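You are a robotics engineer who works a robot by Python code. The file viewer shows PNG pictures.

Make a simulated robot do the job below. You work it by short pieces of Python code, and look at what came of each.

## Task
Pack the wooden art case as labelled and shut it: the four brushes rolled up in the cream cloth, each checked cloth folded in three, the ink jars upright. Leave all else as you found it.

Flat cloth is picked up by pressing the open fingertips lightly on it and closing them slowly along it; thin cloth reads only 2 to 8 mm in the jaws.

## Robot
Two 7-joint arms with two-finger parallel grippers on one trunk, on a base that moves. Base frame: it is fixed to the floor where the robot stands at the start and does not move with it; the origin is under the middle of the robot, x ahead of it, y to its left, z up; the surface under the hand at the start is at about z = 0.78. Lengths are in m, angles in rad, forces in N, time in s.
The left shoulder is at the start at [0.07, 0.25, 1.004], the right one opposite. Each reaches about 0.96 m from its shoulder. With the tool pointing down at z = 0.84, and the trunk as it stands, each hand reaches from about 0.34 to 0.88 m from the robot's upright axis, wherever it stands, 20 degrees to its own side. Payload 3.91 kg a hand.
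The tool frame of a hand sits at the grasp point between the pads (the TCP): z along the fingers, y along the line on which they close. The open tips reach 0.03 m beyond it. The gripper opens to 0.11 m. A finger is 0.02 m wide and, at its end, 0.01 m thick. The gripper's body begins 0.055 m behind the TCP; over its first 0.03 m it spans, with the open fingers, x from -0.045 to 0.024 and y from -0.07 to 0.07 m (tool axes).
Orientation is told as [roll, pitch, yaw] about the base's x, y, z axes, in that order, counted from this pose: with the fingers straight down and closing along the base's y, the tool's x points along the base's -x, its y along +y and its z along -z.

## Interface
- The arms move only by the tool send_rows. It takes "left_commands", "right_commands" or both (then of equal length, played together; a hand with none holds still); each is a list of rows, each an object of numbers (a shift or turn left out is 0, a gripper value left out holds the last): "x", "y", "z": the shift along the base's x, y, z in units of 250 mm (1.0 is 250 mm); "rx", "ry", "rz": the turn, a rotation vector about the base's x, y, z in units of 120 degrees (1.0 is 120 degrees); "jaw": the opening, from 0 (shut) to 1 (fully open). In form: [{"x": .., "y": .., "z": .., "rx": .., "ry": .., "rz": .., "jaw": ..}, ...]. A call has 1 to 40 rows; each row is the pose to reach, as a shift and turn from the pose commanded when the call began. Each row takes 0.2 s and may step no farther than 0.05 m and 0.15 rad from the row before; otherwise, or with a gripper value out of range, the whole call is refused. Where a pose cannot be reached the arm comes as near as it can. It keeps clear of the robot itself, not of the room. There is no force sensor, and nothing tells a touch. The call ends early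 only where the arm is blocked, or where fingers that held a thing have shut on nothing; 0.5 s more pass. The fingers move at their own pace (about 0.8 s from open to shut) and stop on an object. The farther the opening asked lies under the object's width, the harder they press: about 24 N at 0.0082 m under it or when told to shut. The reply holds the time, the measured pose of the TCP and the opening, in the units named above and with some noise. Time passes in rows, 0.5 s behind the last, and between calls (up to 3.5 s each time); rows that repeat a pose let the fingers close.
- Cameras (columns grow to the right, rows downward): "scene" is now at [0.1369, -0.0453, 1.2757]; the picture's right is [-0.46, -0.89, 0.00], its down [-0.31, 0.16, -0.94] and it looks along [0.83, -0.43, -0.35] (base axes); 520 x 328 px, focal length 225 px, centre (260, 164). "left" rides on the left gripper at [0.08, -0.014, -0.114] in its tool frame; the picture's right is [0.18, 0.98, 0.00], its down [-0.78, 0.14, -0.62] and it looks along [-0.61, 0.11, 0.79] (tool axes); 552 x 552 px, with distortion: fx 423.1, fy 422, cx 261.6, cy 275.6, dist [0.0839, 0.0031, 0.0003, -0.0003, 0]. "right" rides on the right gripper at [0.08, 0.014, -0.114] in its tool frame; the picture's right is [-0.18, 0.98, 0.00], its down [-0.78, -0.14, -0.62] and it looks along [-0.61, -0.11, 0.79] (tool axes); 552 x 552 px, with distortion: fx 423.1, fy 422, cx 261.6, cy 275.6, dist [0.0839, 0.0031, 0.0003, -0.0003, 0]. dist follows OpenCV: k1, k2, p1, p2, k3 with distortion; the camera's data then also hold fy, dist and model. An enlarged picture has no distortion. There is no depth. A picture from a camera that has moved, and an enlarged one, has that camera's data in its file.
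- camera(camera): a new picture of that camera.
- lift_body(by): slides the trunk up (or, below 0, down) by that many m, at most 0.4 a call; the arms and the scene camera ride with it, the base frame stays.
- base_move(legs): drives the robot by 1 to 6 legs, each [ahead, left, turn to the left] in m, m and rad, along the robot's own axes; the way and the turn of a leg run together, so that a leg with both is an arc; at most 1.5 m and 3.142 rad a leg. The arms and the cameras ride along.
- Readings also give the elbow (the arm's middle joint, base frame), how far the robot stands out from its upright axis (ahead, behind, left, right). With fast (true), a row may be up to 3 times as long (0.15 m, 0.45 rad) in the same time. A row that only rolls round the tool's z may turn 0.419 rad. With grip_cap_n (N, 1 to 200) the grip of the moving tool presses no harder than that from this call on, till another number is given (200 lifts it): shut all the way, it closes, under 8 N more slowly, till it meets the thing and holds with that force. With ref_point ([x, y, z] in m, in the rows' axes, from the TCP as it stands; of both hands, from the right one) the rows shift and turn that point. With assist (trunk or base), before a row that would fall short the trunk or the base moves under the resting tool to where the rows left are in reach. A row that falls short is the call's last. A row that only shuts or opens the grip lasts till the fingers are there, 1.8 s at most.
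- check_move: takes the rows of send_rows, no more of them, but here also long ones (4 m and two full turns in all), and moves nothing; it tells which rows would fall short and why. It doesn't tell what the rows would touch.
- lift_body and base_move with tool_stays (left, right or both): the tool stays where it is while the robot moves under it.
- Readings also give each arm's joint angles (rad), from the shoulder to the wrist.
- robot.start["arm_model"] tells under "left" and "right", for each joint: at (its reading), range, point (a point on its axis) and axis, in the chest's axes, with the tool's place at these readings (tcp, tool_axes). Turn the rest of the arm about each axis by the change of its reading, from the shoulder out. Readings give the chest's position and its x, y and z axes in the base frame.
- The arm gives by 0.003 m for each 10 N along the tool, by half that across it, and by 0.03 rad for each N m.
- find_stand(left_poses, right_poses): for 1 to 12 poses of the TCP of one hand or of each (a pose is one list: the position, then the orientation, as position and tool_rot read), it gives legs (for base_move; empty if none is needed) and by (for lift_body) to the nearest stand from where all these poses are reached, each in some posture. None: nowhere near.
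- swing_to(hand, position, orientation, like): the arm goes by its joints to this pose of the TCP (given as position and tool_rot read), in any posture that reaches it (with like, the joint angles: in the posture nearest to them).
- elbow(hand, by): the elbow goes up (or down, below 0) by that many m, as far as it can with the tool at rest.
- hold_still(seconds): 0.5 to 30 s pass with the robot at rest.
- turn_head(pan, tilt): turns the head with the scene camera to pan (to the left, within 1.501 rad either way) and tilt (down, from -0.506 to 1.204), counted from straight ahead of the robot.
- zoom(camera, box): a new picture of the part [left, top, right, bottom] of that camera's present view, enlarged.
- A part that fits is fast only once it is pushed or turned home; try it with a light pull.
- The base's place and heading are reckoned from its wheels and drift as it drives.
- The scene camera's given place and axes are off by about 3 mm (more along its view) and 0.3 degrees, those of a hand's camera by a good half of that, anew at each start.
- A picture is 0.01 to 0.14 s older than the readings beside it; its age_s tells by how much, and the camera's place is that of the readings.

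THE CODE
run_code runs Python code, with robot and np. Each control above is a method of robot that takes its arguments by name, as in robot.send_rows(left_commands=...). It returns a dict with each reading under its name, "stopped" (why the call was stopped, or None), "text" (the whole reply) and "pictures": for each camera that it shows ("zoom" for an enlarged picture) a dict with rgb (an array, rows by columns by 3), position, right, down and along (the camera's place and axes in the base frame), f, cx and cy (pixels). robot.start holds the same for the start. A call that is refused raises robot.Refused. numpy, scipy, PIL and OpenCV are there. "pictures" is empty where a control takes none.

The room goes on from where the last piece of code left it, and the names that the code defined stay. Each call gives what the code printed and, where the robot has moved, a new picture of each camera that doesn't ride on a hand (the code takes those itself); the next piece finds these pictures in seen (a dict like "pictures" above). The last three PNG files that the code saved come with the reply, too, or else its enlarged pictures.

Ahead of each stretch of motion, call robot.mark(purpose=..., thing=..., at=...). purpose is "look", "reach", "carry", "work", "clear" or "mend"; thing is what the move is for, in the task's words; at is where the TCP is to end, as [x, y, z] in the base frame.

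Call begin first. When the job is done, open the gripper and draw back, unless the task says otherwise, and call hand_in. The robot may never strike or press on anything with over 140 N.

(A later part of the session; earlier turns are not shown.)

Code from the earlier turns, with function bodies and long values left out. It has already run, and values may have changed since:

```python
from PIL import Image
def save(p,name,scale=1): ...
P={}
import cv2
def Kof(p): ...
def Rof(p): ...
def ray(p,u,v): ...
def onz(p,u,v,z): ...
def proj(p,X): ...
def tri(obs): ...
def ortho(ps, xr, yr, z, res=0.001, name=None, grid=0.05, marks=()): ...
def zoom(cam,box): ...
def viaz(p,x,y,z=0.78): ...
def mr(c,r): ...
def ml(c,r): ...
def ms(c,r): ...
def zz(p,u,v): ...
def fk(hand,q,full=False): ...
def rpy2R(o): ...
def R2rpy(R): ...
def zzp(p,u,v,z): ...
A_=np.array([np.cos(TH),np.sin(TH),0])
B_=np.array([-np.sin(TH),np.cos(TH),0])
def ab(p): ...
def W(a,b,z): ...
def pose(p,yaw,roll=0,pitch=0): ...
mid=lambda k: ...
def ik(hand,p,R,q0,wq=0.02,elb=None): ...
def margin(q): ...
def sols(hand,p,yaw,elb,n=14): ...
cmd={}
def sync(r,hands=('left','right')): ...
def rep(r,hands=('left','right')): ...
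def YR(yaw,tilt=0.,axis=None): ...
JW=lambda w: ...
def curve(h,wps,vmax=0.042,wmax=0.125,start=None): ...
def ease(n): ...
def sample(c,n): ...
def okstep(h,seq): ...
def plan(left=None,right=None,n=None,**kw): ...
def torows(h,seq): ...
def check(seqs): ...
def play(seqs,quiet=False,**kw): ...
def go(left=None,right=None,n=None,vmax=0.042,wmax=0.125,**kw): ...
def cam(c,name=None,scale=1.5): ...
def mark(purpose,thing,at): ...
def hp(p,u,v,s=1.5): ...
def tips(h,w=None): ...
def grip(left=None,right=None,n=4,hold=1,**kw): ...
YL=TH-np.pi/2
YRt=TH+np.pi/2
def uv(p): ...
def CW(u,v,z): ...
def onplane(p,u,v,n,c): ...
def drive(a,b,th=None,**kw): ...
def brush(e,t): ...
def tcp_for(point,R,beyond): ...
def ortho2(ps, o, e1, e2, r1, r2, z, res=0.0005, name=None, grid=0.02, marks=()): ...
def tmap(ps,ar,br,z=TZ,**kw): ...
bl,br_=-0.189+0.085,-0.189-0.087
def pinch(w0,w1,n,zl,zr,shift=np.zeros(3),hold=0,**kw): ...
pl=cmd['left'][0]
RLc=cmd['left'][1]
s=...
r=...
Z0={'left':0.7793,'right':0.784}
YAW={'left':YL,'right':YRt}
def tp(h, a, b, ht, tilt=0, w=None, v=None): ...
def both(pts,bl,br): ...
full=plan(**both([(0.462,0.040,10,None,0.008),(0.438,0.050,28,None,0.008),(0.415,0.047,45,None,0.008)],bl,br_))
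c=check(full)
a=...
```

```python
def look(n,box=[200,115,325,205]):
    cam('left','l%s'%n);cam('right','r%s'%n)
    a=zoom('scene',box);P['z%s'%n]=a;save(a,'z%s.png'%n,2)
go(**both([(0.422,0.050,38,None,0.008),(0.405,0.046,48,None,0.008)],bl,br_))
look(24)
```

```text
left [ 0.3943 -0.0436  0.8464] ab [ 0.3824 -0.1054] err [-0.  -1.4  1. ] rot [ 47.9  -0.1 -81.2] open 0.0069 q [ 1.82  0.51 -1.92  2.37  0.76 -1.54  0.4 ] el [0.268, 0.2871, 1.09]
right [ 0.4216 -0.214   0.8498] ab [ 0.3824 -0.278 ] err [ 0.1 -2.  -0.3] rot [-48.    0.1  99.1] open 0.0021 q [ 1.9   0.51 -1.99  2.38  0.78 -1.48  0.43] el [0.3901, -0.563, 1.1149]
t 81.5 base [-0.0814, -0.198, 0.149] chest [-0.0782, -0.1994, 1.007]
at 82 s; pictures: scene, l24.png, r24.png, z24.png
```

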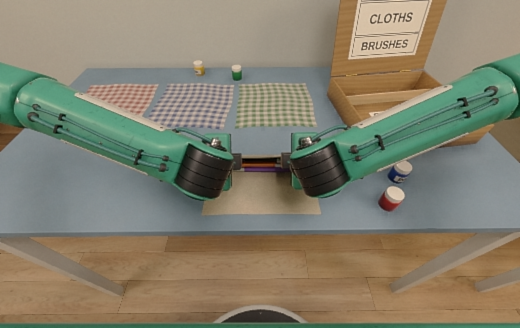

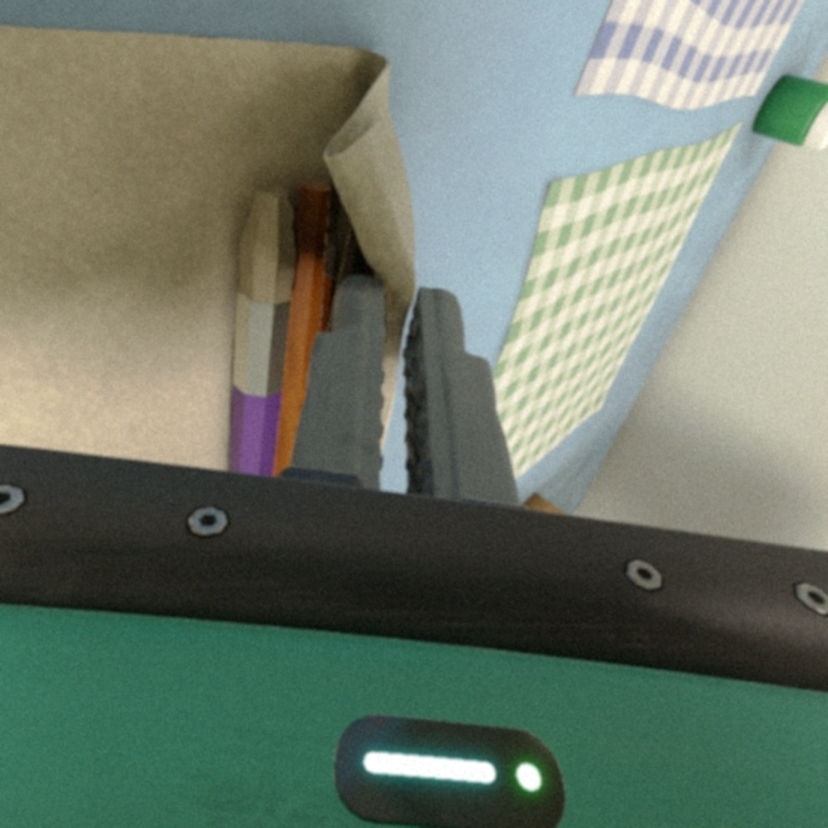

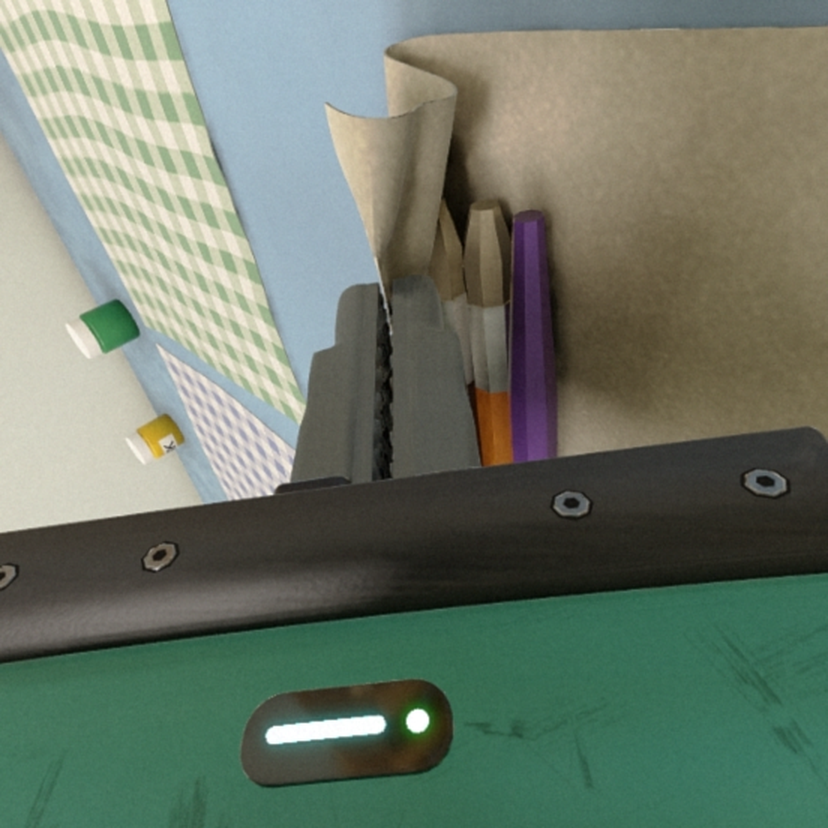

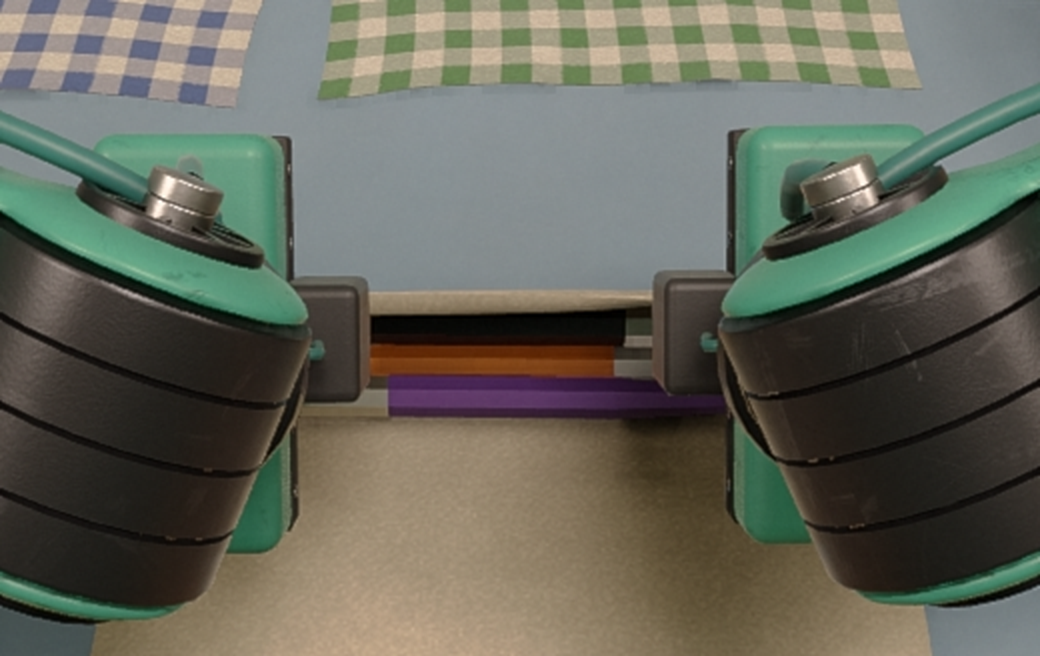

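```python
z24=P['z24'];l24=P['l24'];r24=P['r24']
for nm,v,h in (('purple',397,0.792),('orange',360,0.794),('black',328,0.806),('flap',302,0.82)): print(nm,ab(zzp(z24,510,v,h)))
sc=cam('scene','s24')
print('near edge',ab(onz(sc,260,214.5,0.782)))
print('purple end r',ab(onz(*hp(r24,529,215),0.792)),'l',ab(onz(*hp(l24,270,195),0.79)))
def inb(p,u,v,b,s=1.5):
    q=onplane(*hp(p,u,v,s),B_,b*B_);return np.round([q@A_,q[2]-0.782],3)
print('right side edge',[inb(r24,u,v,-0.324) for u,v in ((600,30),(430,35),(386,55),(420,75),(456,93),(420,108),(370,118),(328,104))])
print('left side edge',[inb(l24,u,v,-0.055) for u,v in ((200,37),(360,47),(386,60),(355,110),(327,157),(360,135),(385,115))])
a=zoom('left',[150,20,350,220]);save(a,'a.png',1.5)
b=zoom('right',[170,10,390,230]);save(b,'b.png',1.5)
```

```text
purple [ 0.3885 -0.1903]
orange [ 0.404  -0.1905]
black [ 0.4085 -0.1905]
flap [ 0.408  -0.1904]
near edge [ 0.2658 -0.1869]
purple end r [ 0.3908 -0.2919] l [ 0.3925 -0.0859]
right side edge [array([ 0.394, -0.023]), array([ 0.457, -0.026]), array([ 0.453, -0.004]), array([0.42 , 0.014]), array([0.397, 0.026]), array([0.397, 0.036]), array([0.404, 0.044]), array([0.427, 0.038])]
left side edge [array([ 0.38 , -0.001]), array([0.422, 0.004]), array([0.42 , 0.015]), array([0.379, 0.045]), array([0.356, 0.062]), array([0.369, 0.056]), array([0.383, 0.049])]
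at 82 s; pictures: s24.png, a.png, b.png
```

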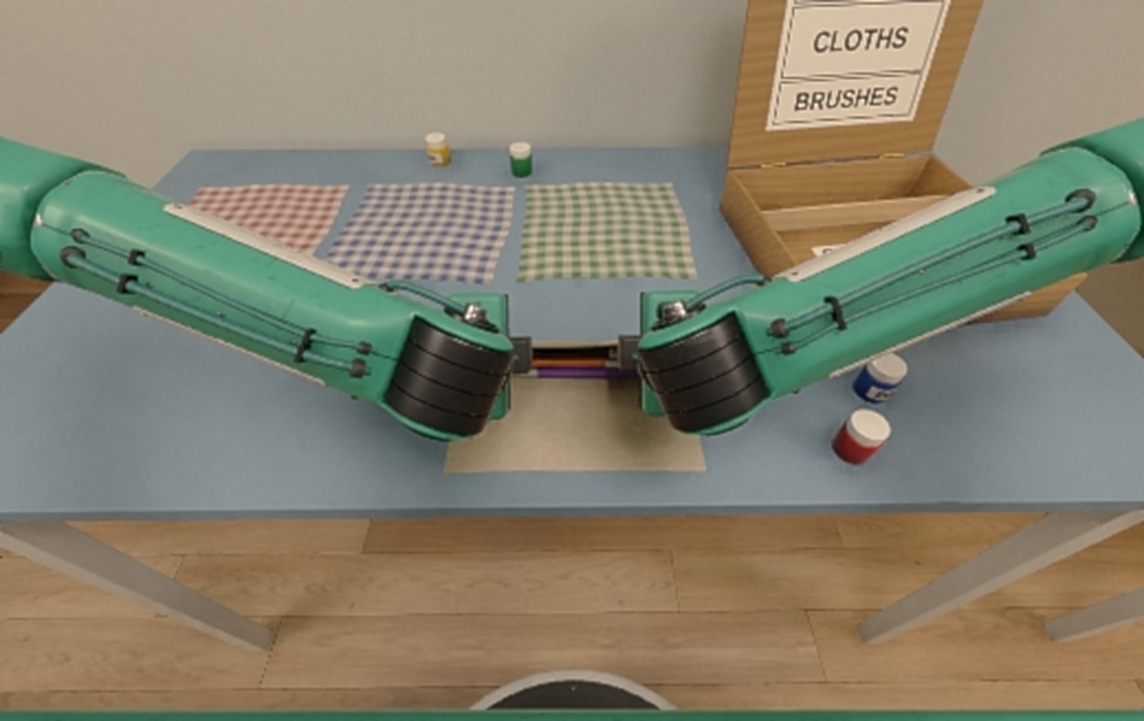

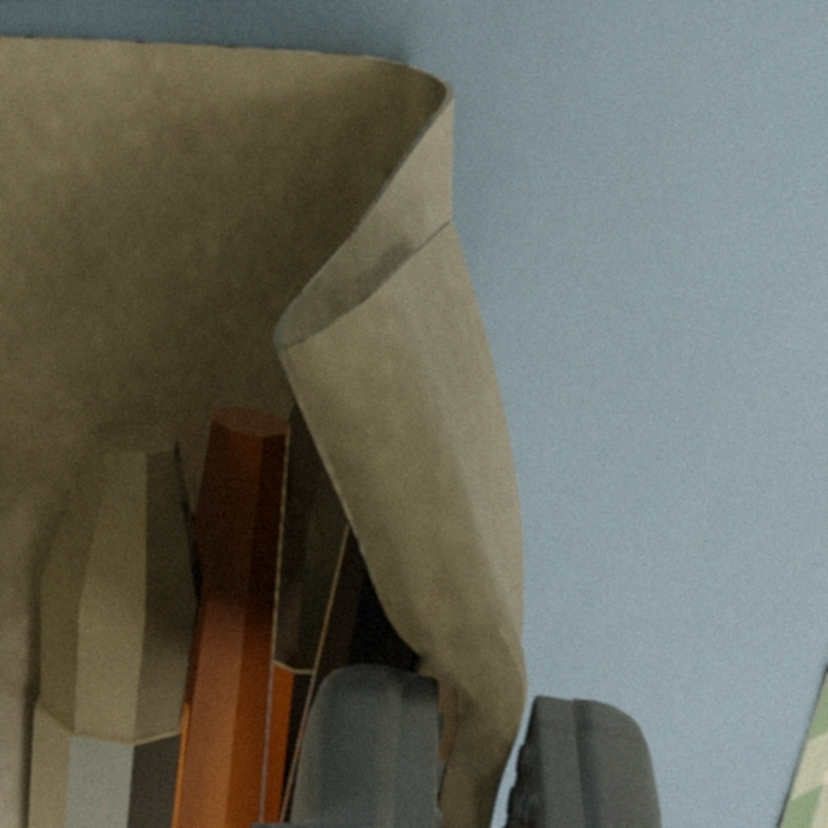

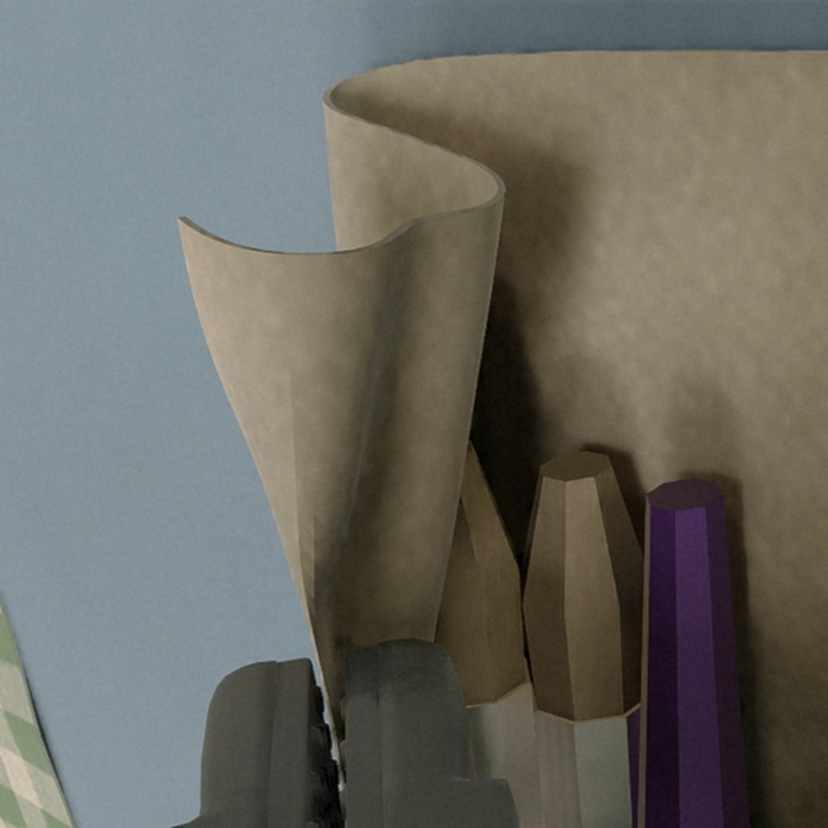

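```python
mark('work','cream cloth, rolled over the brushes',tp('left',0.391,bl,0.037,55)[0])
L=[tp('left',0.391,bl,0.037,55,None,0.007)]
Rr=[tp('right',0.381,br_,0.032,55,None,0.007)]
sq=plan(left=L,right=Rr);c=check(sq)
if 'every row' in c['text']:
    play(sq)
    def opening_about(h,w0,w1,n,keep):
        # open while the finger on side 'keep' (unit vector in base frame, roughly) stays put
        p,R,j=cmd[h];y=R[:,1]*np.sign(R[:,1]@keep)
        return [(p-y*(w0+(w1-w0)*i/n-w0)/2,R,JW(w0+(w1-w0)*i/n)) for i in range(1,n+1)]
    play({'left':opening_about('left',0.006,0.04,4,-A_)})
    look(25)
```

```text
6 rows: every row is in reach
left [ 0.378  -0.0462  0.8347] ab [ 0.3659 -0.1054] err [-0.3 -1.5  1.2] rot [ 55.1   0.  -81. ] open 0.0069 q [ 1.79  0.45 -2.    2.43  0.58 -1.66  0.52] el [0.282, 0.2692, 1.0791]
right [ 0.3956 -0.2175  0.8329] ab [ 0.3562 -0.2773] err [ 0.  -1.3 -0.3] rot [-54.9  -0.1  99.2] open 0.0021 q [ 1.85  0.45 -2.06  2.46  0.58 -1.63  0.58] el [0.4022, -0.5371, 1.0988]
t 83.2 base [-0.0814, -0.198, 0.149] chest [-0.0782, -0.1995, 1.0069]
left [ 0.3877 -0.0443  0.8483] ab [ 0.3758 -0.1051] err [-0.2 -1.1  0.9] rot [ 54.9   0.  -80.9] open 0.04 q [ 1.82  0.47 -1.97  2.41  0.62 -1.63  0.48] el [0.2759, 0.275, 1.088]
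t 84.2 base [-0.0814, -0.198, 0.149] chest [-0.0783, -0.1994, 1.0069]
at 84 s; pictures: scene, l25.png, r25.png, z25.png
```

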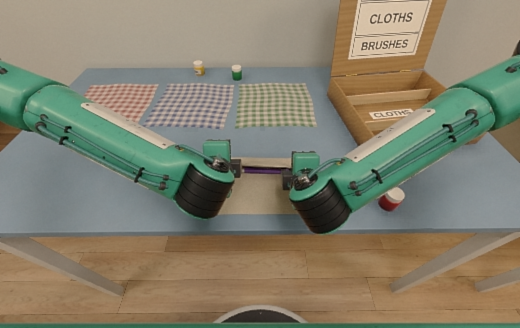

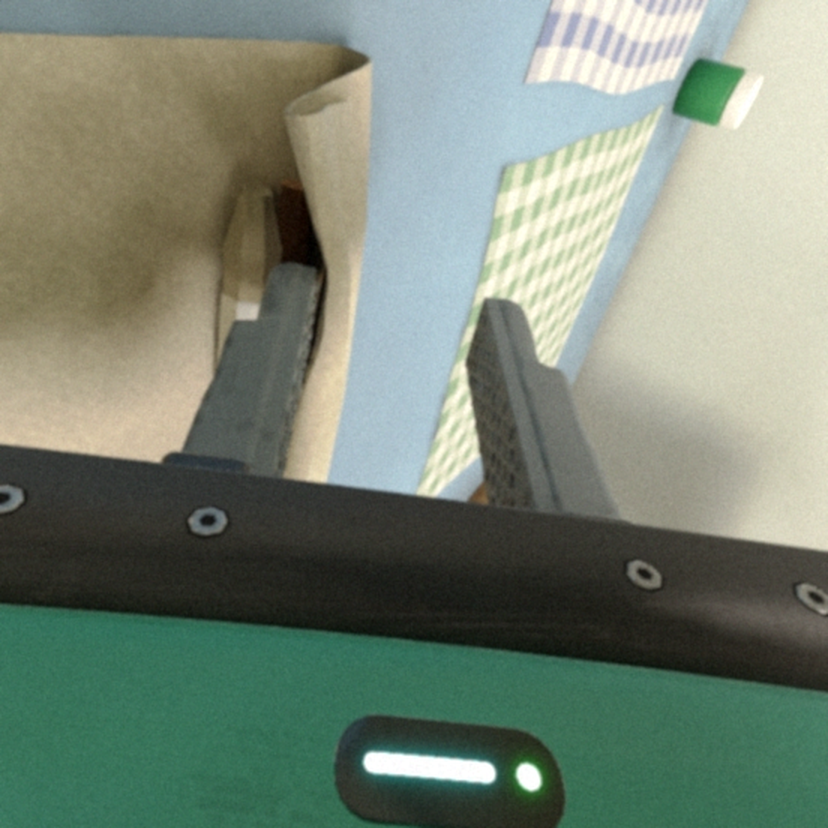

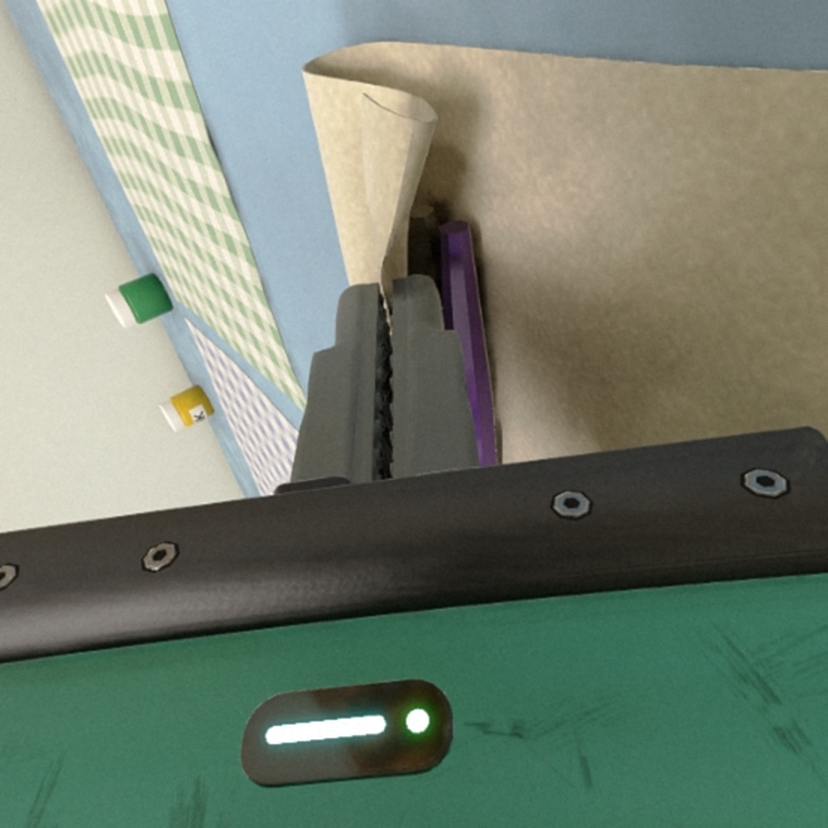

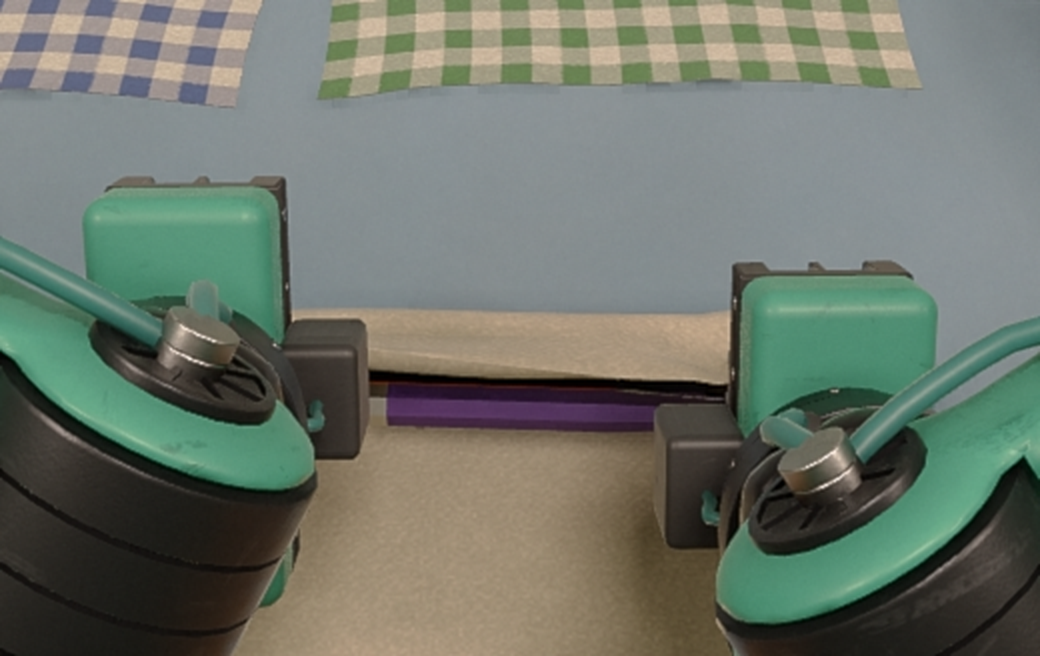

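```python
a=zoom('left',[150,20,350,330]);save(a,'a.png',1.8)
b=zoom('right',[170,10,370,240]);save(b,'b.png',1.8)
c=zoom('scene',[235,145,290,185]);save(c,'c.png',2)
```

```text
at 84 s; pictures: a.png, b.png, c.png
```

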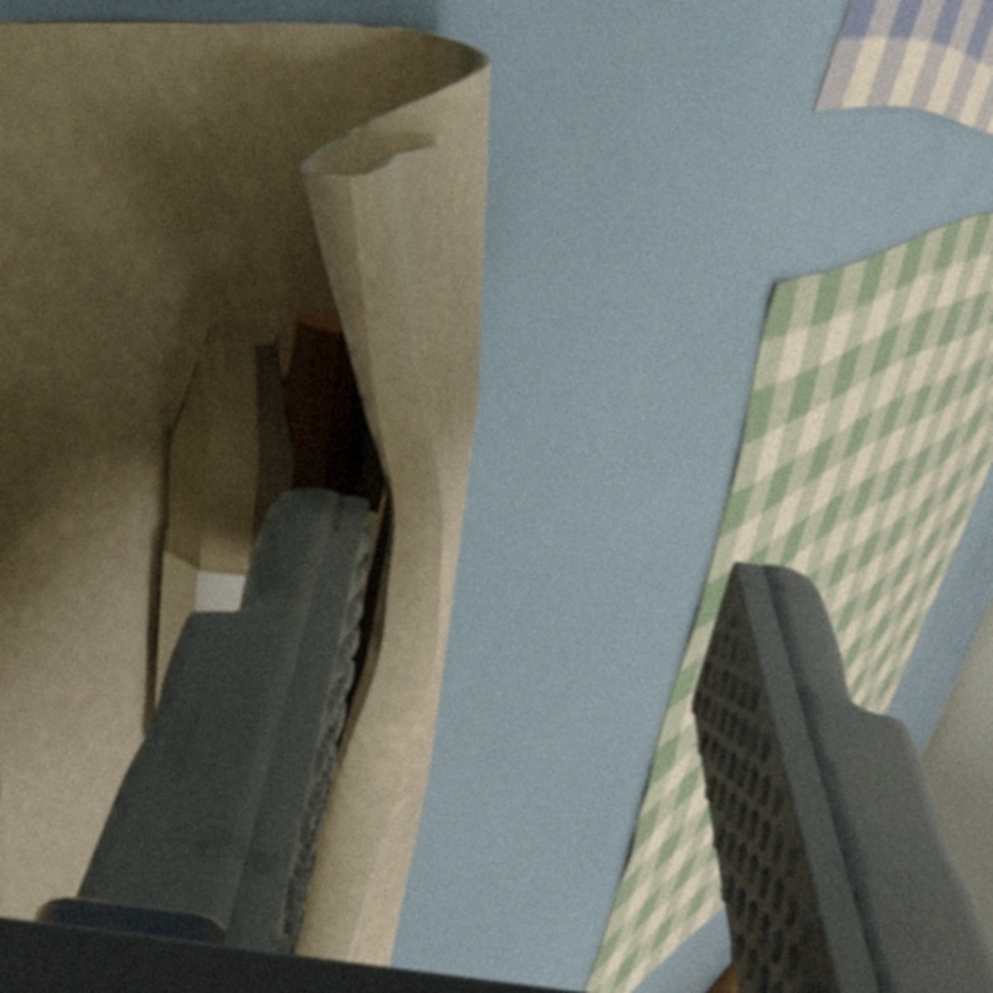

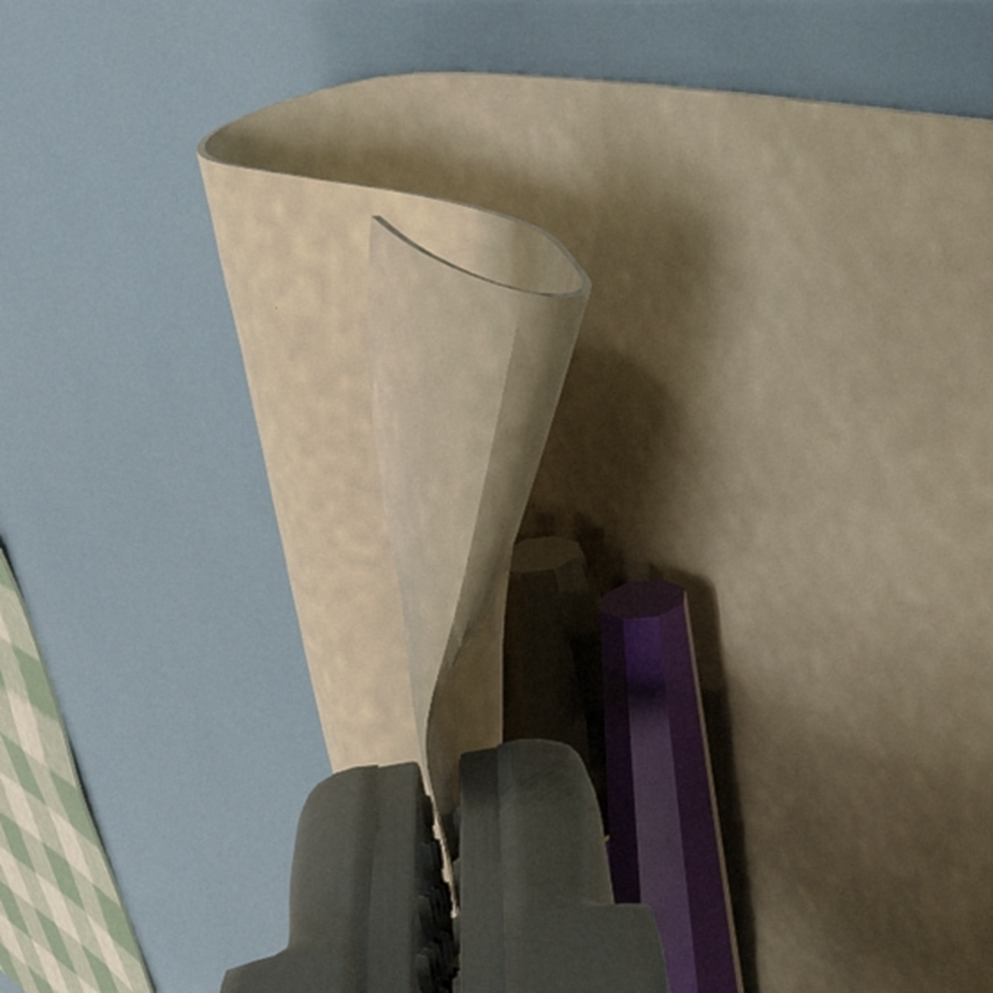

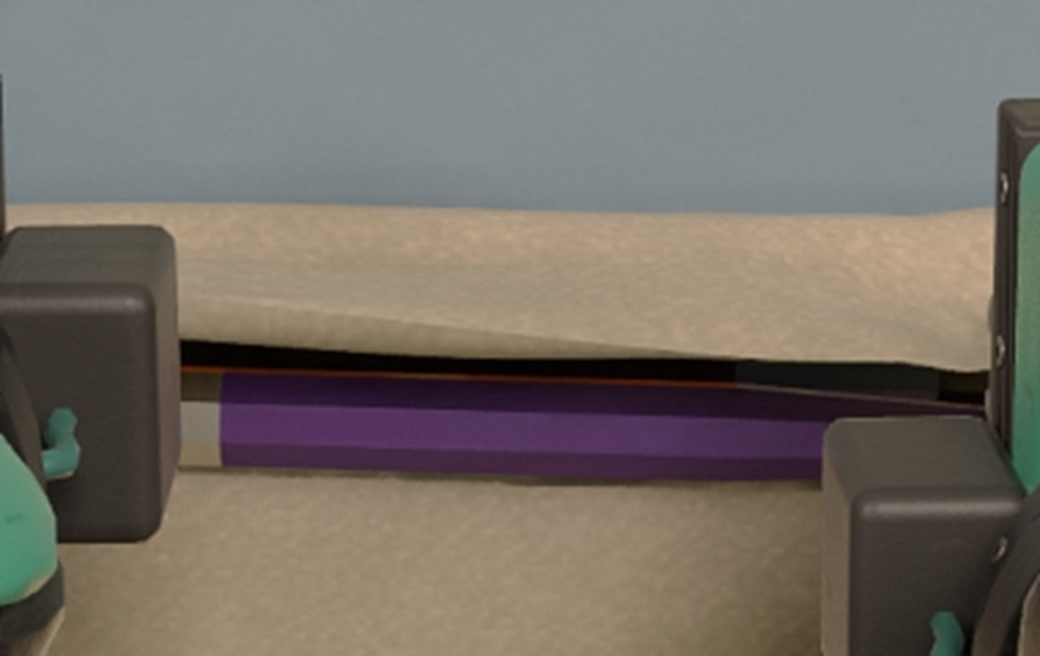

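```python
def enh(p,name,scale=2,clip=4):
    im=np.asarray(p['rgb']).astype(np.uint8)
    im=cv2.fastNlMeansDenoisingColored(im,None,3,3,5,11)
    lab=cv2.cvtColor(im,cv2.COLOR_RGB2LAB);lab[...,0]=cv2.createCLAHE(clip,(4,4)).apply(lab[...,0])
    save({'rgb':cv2.cvtColor(lab,cv2.COLOR_LAB2RGB)},name,scale)
def overlay(p,b,ar,hr,name,scale=2,step=0.01,im=None):
    im=cv2.resize(np.asarray(p['rgb']).astype(np.uint8),None,fx=scale,fy=scale,interpolation=cv2.INTER_CUBIC)
    for a_ in np.arange(ar[0],ar[1]+1e-6,step):
        for h_ in np.arange(hr[0],hr[1]+1e-6,step):
            u,v=(proj(p,W(a_,b,0.782+h_))[0]+0.5)*scale-0.5
            cv2.circle(im,(int(u),int(v)),2,(255,0,0),-1)
            if abs(h_-hr[0])<1e-6: cv2.putText(im,'%.2f'%a_,(int(u),int(v)-4),0,0.35,(255,0,0),1)
    Image.fromarray(im).save(name)
za=zoom('left',[170,120,330,320]);zc_=zoom('scene',[235,145,290,185])
enh(za,'a.png',1.8);enh(zc_,'c.png',2)
for v in (205,265,300,345,375,470): print(v,[ (h_,ab(zzp(zc_,230,v,0.782+h_))[0]) for h_ in (0.0,0.015,0.03,0.04)])
```

```text
205 [(0.0, np.float64(0.4394)), (0.015, np.float64(0.4255)), (0.03, np.float64(0.4116)), (0.04, np.float64(0.4024))]
265 [(0.0, np.float64(0.4259)), (0.015, np.float64(0.4125)), (0.03, np.float64(0.399)), (0.04, np.float64(0.3901))]
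300 [(0.0, np.float64(0.4182)), (0.015, np.float64(0.405)), (0.03, np.float64(0.3919)), (0.04, np.float64(0.3831))]
345 [(0.0, np.float64(0.4085)), (0.015, np.float64(0.3957)), (0.03, np.float64(0.3828)), (0.04, np.float64(0.3743))]
375 [(0.0, np.float64(0.4022)), (0.015, np.float64(0.3895)), (0.03, np.float64(0.3769)), (0.04, np.float64(0.3685))]
470 [(0.0, np.float64(0.3827)), (0.015, np.float64(0.3707)), (0.03, np.float64(0.3587)), (0.04, np.float64(0.3507))]
at 84 s; pictures: a.png, c.png
```

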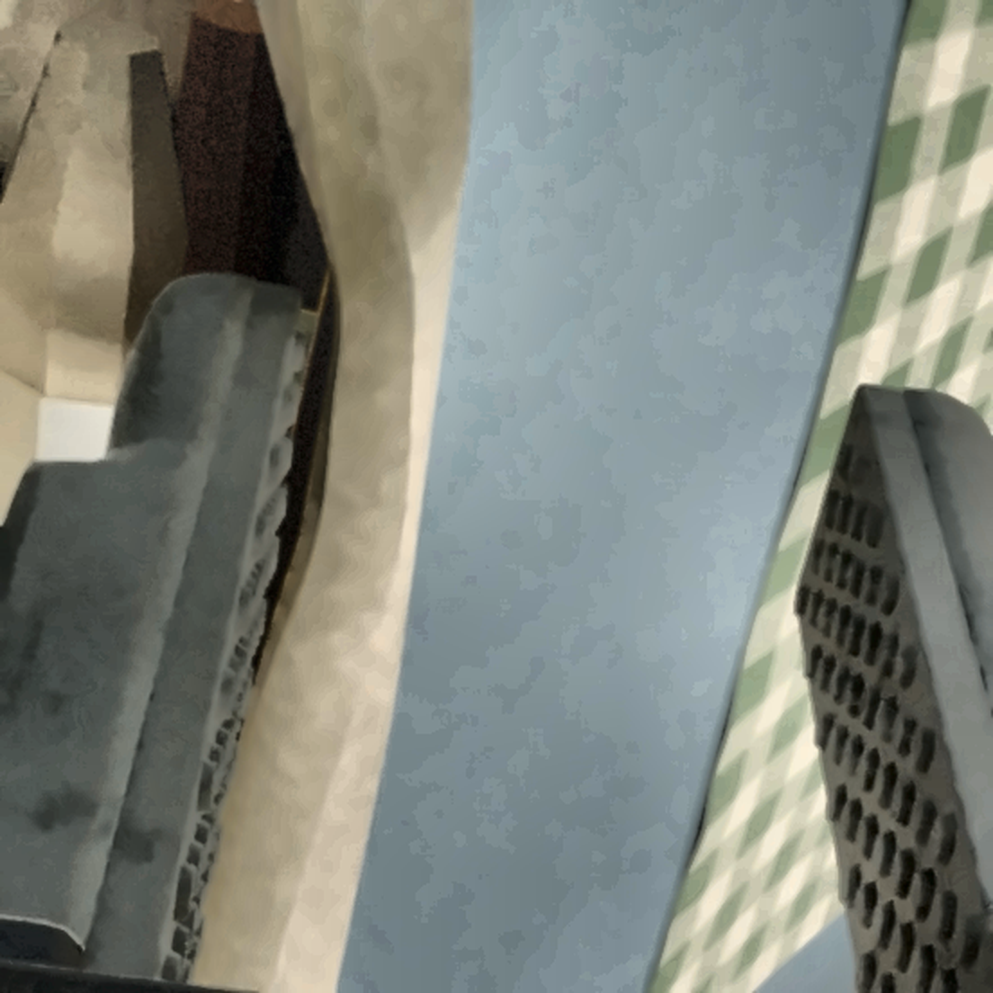

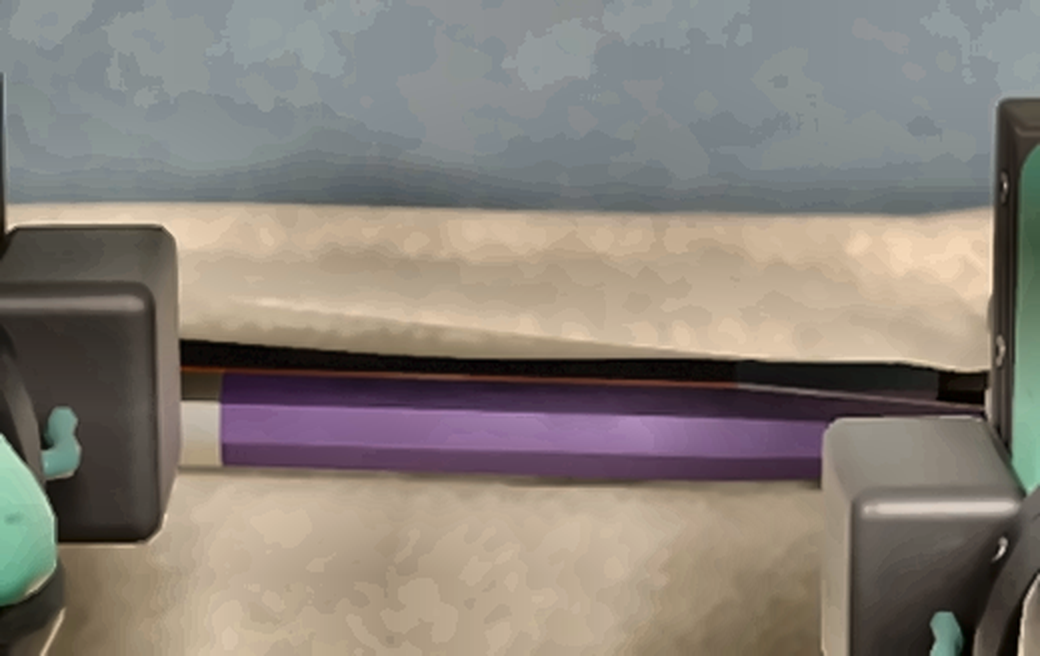

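```python
mark('work','cream cloth, rolled over the brushes',tp('right',0.366,br_,0.022,50)[0])
sq=plan(left=[tp('left',0.396,bl,0.066,40,0.025,0.012),tp('left',0.405,bl,0.058,15,0.0,0.012)],right=[tp('right',0.366,br_,0.022,50,None,0.006)]);c=check(sq)
if 'every row' in c['text']:
    play(sq);look(26,[210,135,315,200])
```

```text
7 rows: every row is in reach
left [ 0.4078 -0.0414  0.8672] ab [ 0.3961 -0.1054] err [-0.9 -1.5  0.9] rot [ 15.1   0.1 -81. ] open 0.0 q [ 1.85  0.56 -1.75  2.09  1.49 -1.42 -0.03] el [0.252, 0.3028, 1.1011]
right [ 0.3826 -0.2193  0.8251] ab [ 0.3431 -0.2771] err [ 0.2 -1.  -0.2] rot [-50.   -0.1  99.3] open 0.0021 q [ 1.84  0.46 -2.04  2.47  0.66 -1.6   0.56] el [0.402, -0.541, 1.0951]
t 86.1 base [-0.0814, -0.198, 0.149] chest [-0.0782, -0.1993, 1.0072]
at 86 s; pictures: scene, l26.png, r26.png, z26.png
```

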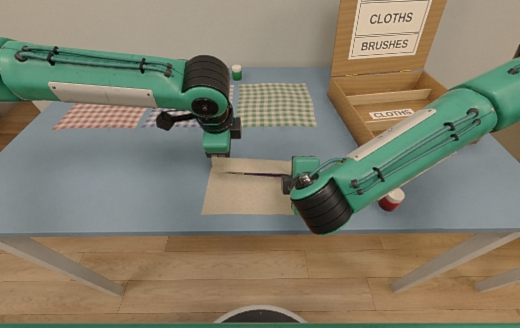

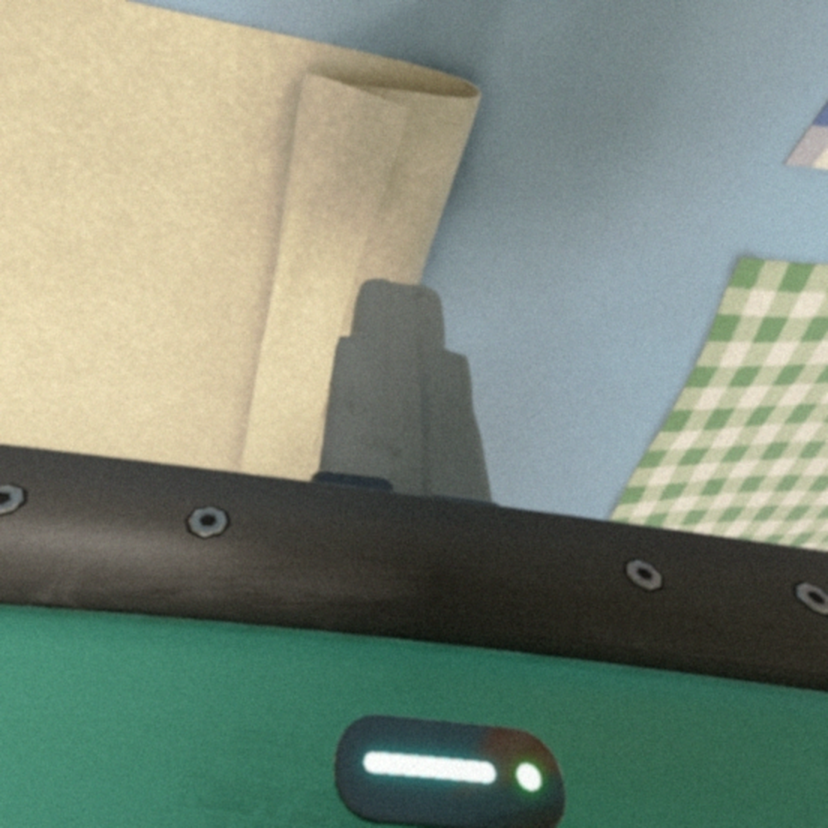

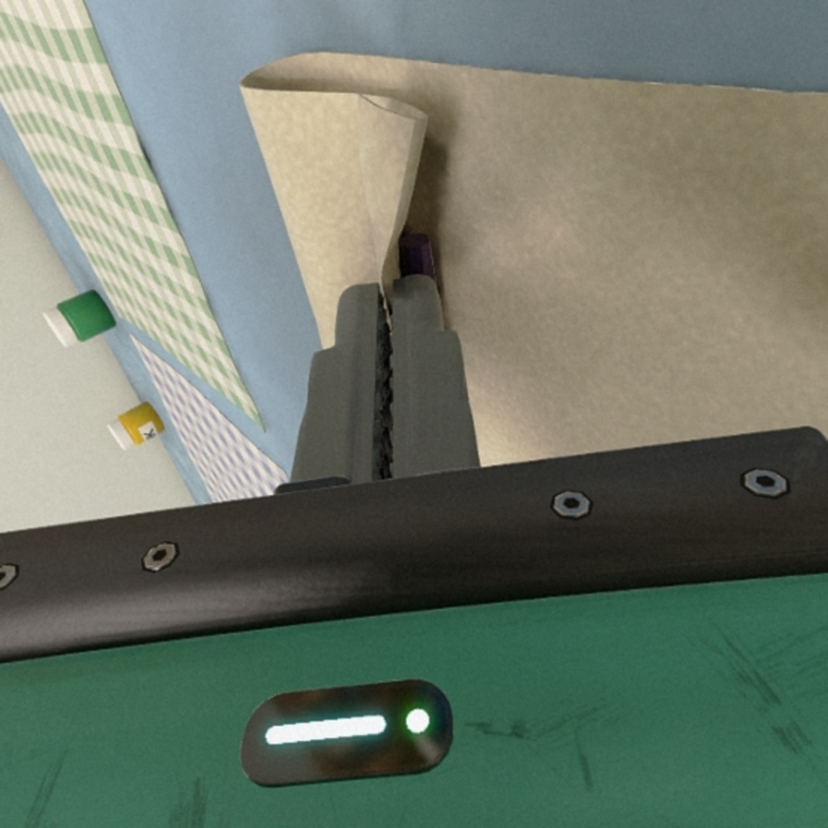

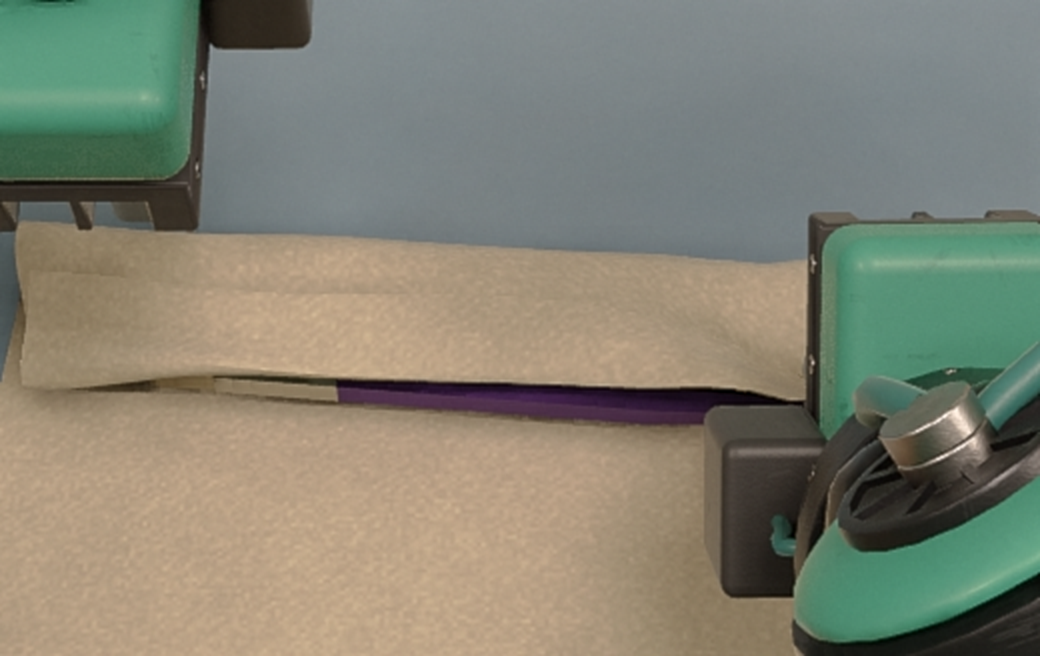

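```python
za=zoom('left',[150,30,340,220]);zc_=zoom('scene',[208,145,298,190]);P['za']=za;P['zc_']=zc_
enh(za,'a.png',1.8,3);enh(zc_,'c.png',2.5,3)
save(zc_,'b.png',2.5)
```

```text
at 86 s; pictures: a.png, c.png, b.png
```

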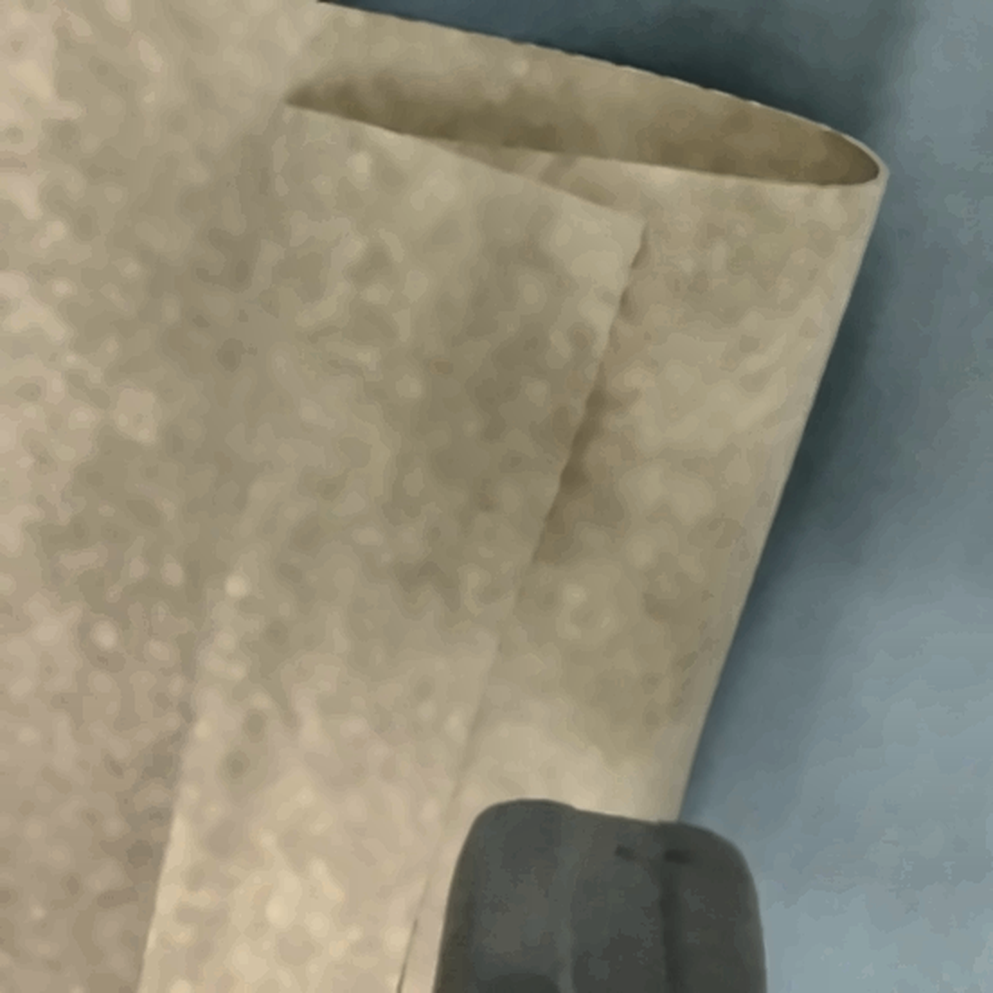

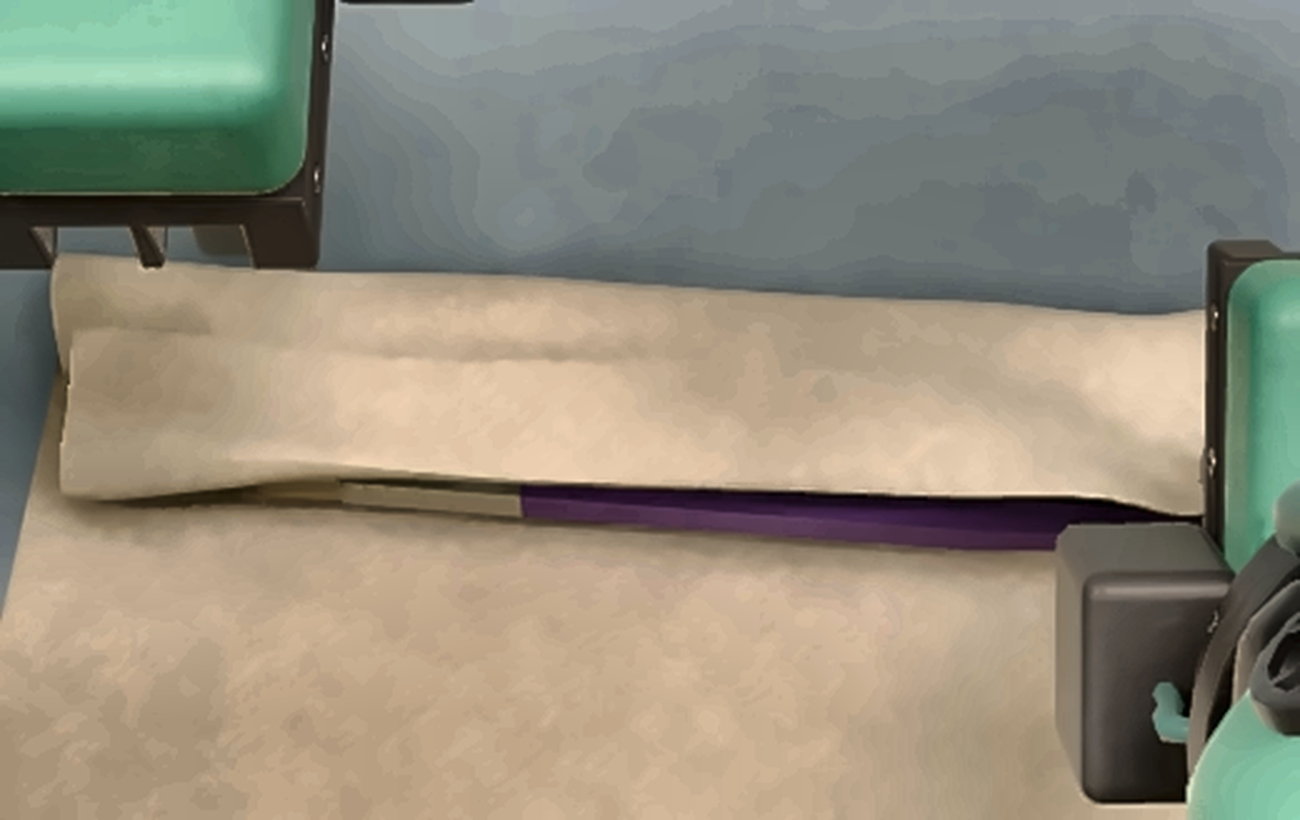

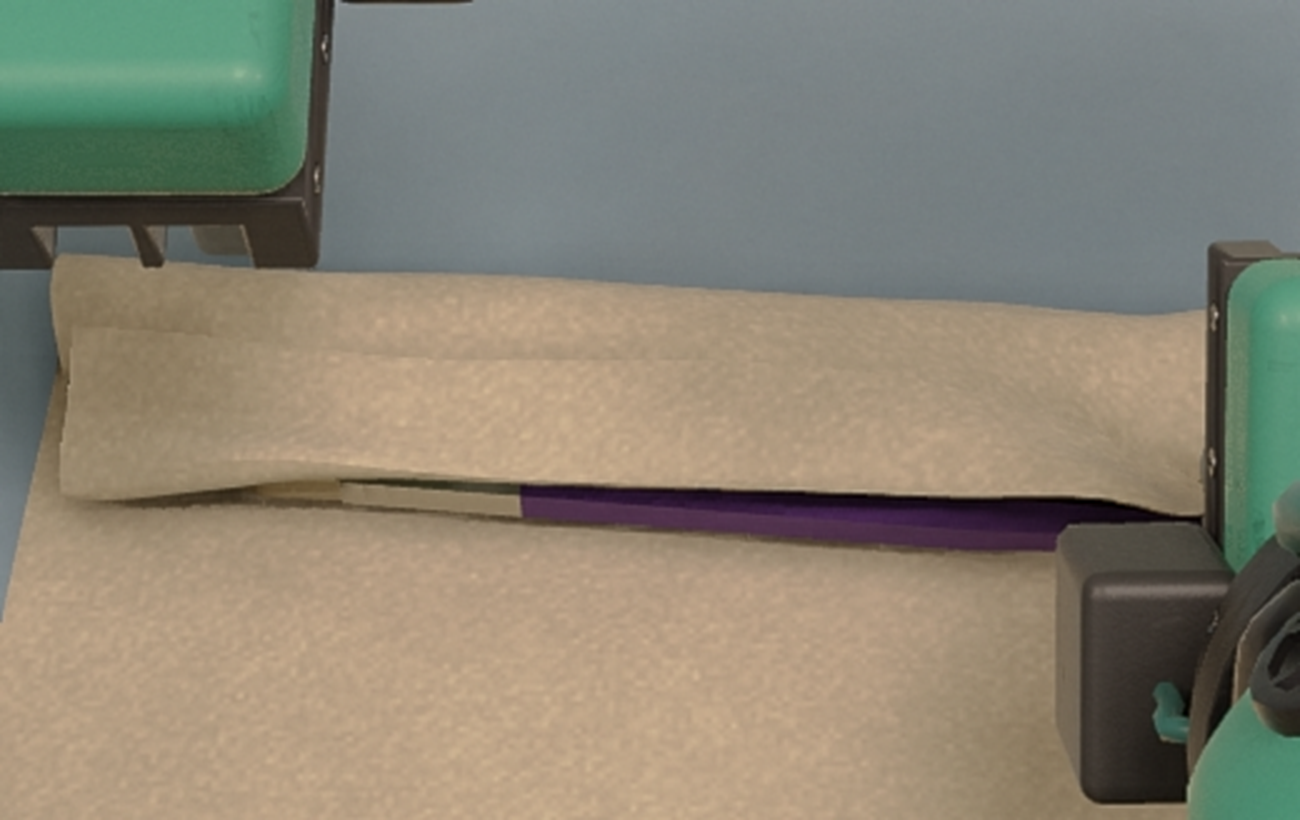

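```python
def curve_x(pa,pts_a,sa,pb,pts_b,sb):
    # for each point of picture a, the nearest ray of the polyline in picture b
    pts_b=np.array(pts_b,float);t=np.linspace(0,len(pts_b)-1,300)
    dense=np.stack([np.interp(t,np.arange(len(pts_b)),pts_b[:,k]) for k in (0,1)],1)
    out=[]
    for u,v in pts_a:
        best=min((tri([hp(pa,u,v,sa),hp(pb,x,y,sb)]) for x,y in dense),key=lambda r:r[1][0])
        X=best[0];out.append(np.round([X@A_,X@B_,X[2]-0.782,best[1][0]],4))
    return out
za=P['za'];zc_=P['zc_']
print('lip edge',curve_x(za,[(640,230),(530,570),(470,740),(410,930)],1.8,zc_,[(75,328),(200,338),(350,355),(700,360)],2.5))
print('crest',curve_x(za,[(285,103),(240,450),(190,740),(145,980)],1.8,zc_,[(62,495),(120,499),(220,482),(330,468),(520,485)],2.5))
print('back',curve_x(za,[(885,175),(780,500),(690,790)],1.8,zc_,[(55,255),(150,265),(330,272),(520,277)],2.5))
for x,y in ((400,513),(700,535),(1000,549)): print('purple front',ab(onz(*hp(zc_,x,y,2.5),0.786)))
for x,y in ((400,273),(700,290),(1100,312)): print('back sil',ab(onz(*hp(zc_,x,y,2.5),0.812)))
sc=cam('scene')
zz_=zoom('scene',[190,190,330,230]);save(zz_,'a.png',2);P['zz_']=zz_
```

```text
lip edge [array([ 0.4121, -0.0676,  0.0136,  0.    ]), array([ 0.4072, -0.0945,  0.0155,  0.    ]), array([ 0.4041, -0.1097,  0.0164,  0.    ]), array([ 0.4005, -0.1272,  0.0191,  0.    ])]
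crest [array([ 0.3866, -0.0653, -0.0028,  0.    ]), array([ 0.3843, -0.0908,  0.0033,  0.    ]), array([ 0.3806, -0.1132,  0.0119,  0.    ]), array([ 0.3781, -0.1376,  0.0116,  0.    ])]
back [array([ 0.4326, -0.0619,  0.0106,  0.    ]), array([ 0.4305, -0.0888,  0.0098,  0.    ]), array([ 0.4275, -0.116 ,  0.0115,  0.    ])]
purple front [ 0.3768 -0.1254]
purple front [ 0.3716 -0.1783]
purple front [ 0.3682 -0.2307]
back sil [ 0.4104 -0.1253]
back sil [ 0.406  -0.1785]
back sil [ 0.4004 -0.2485]
at 86 s; pictures: a.png
```

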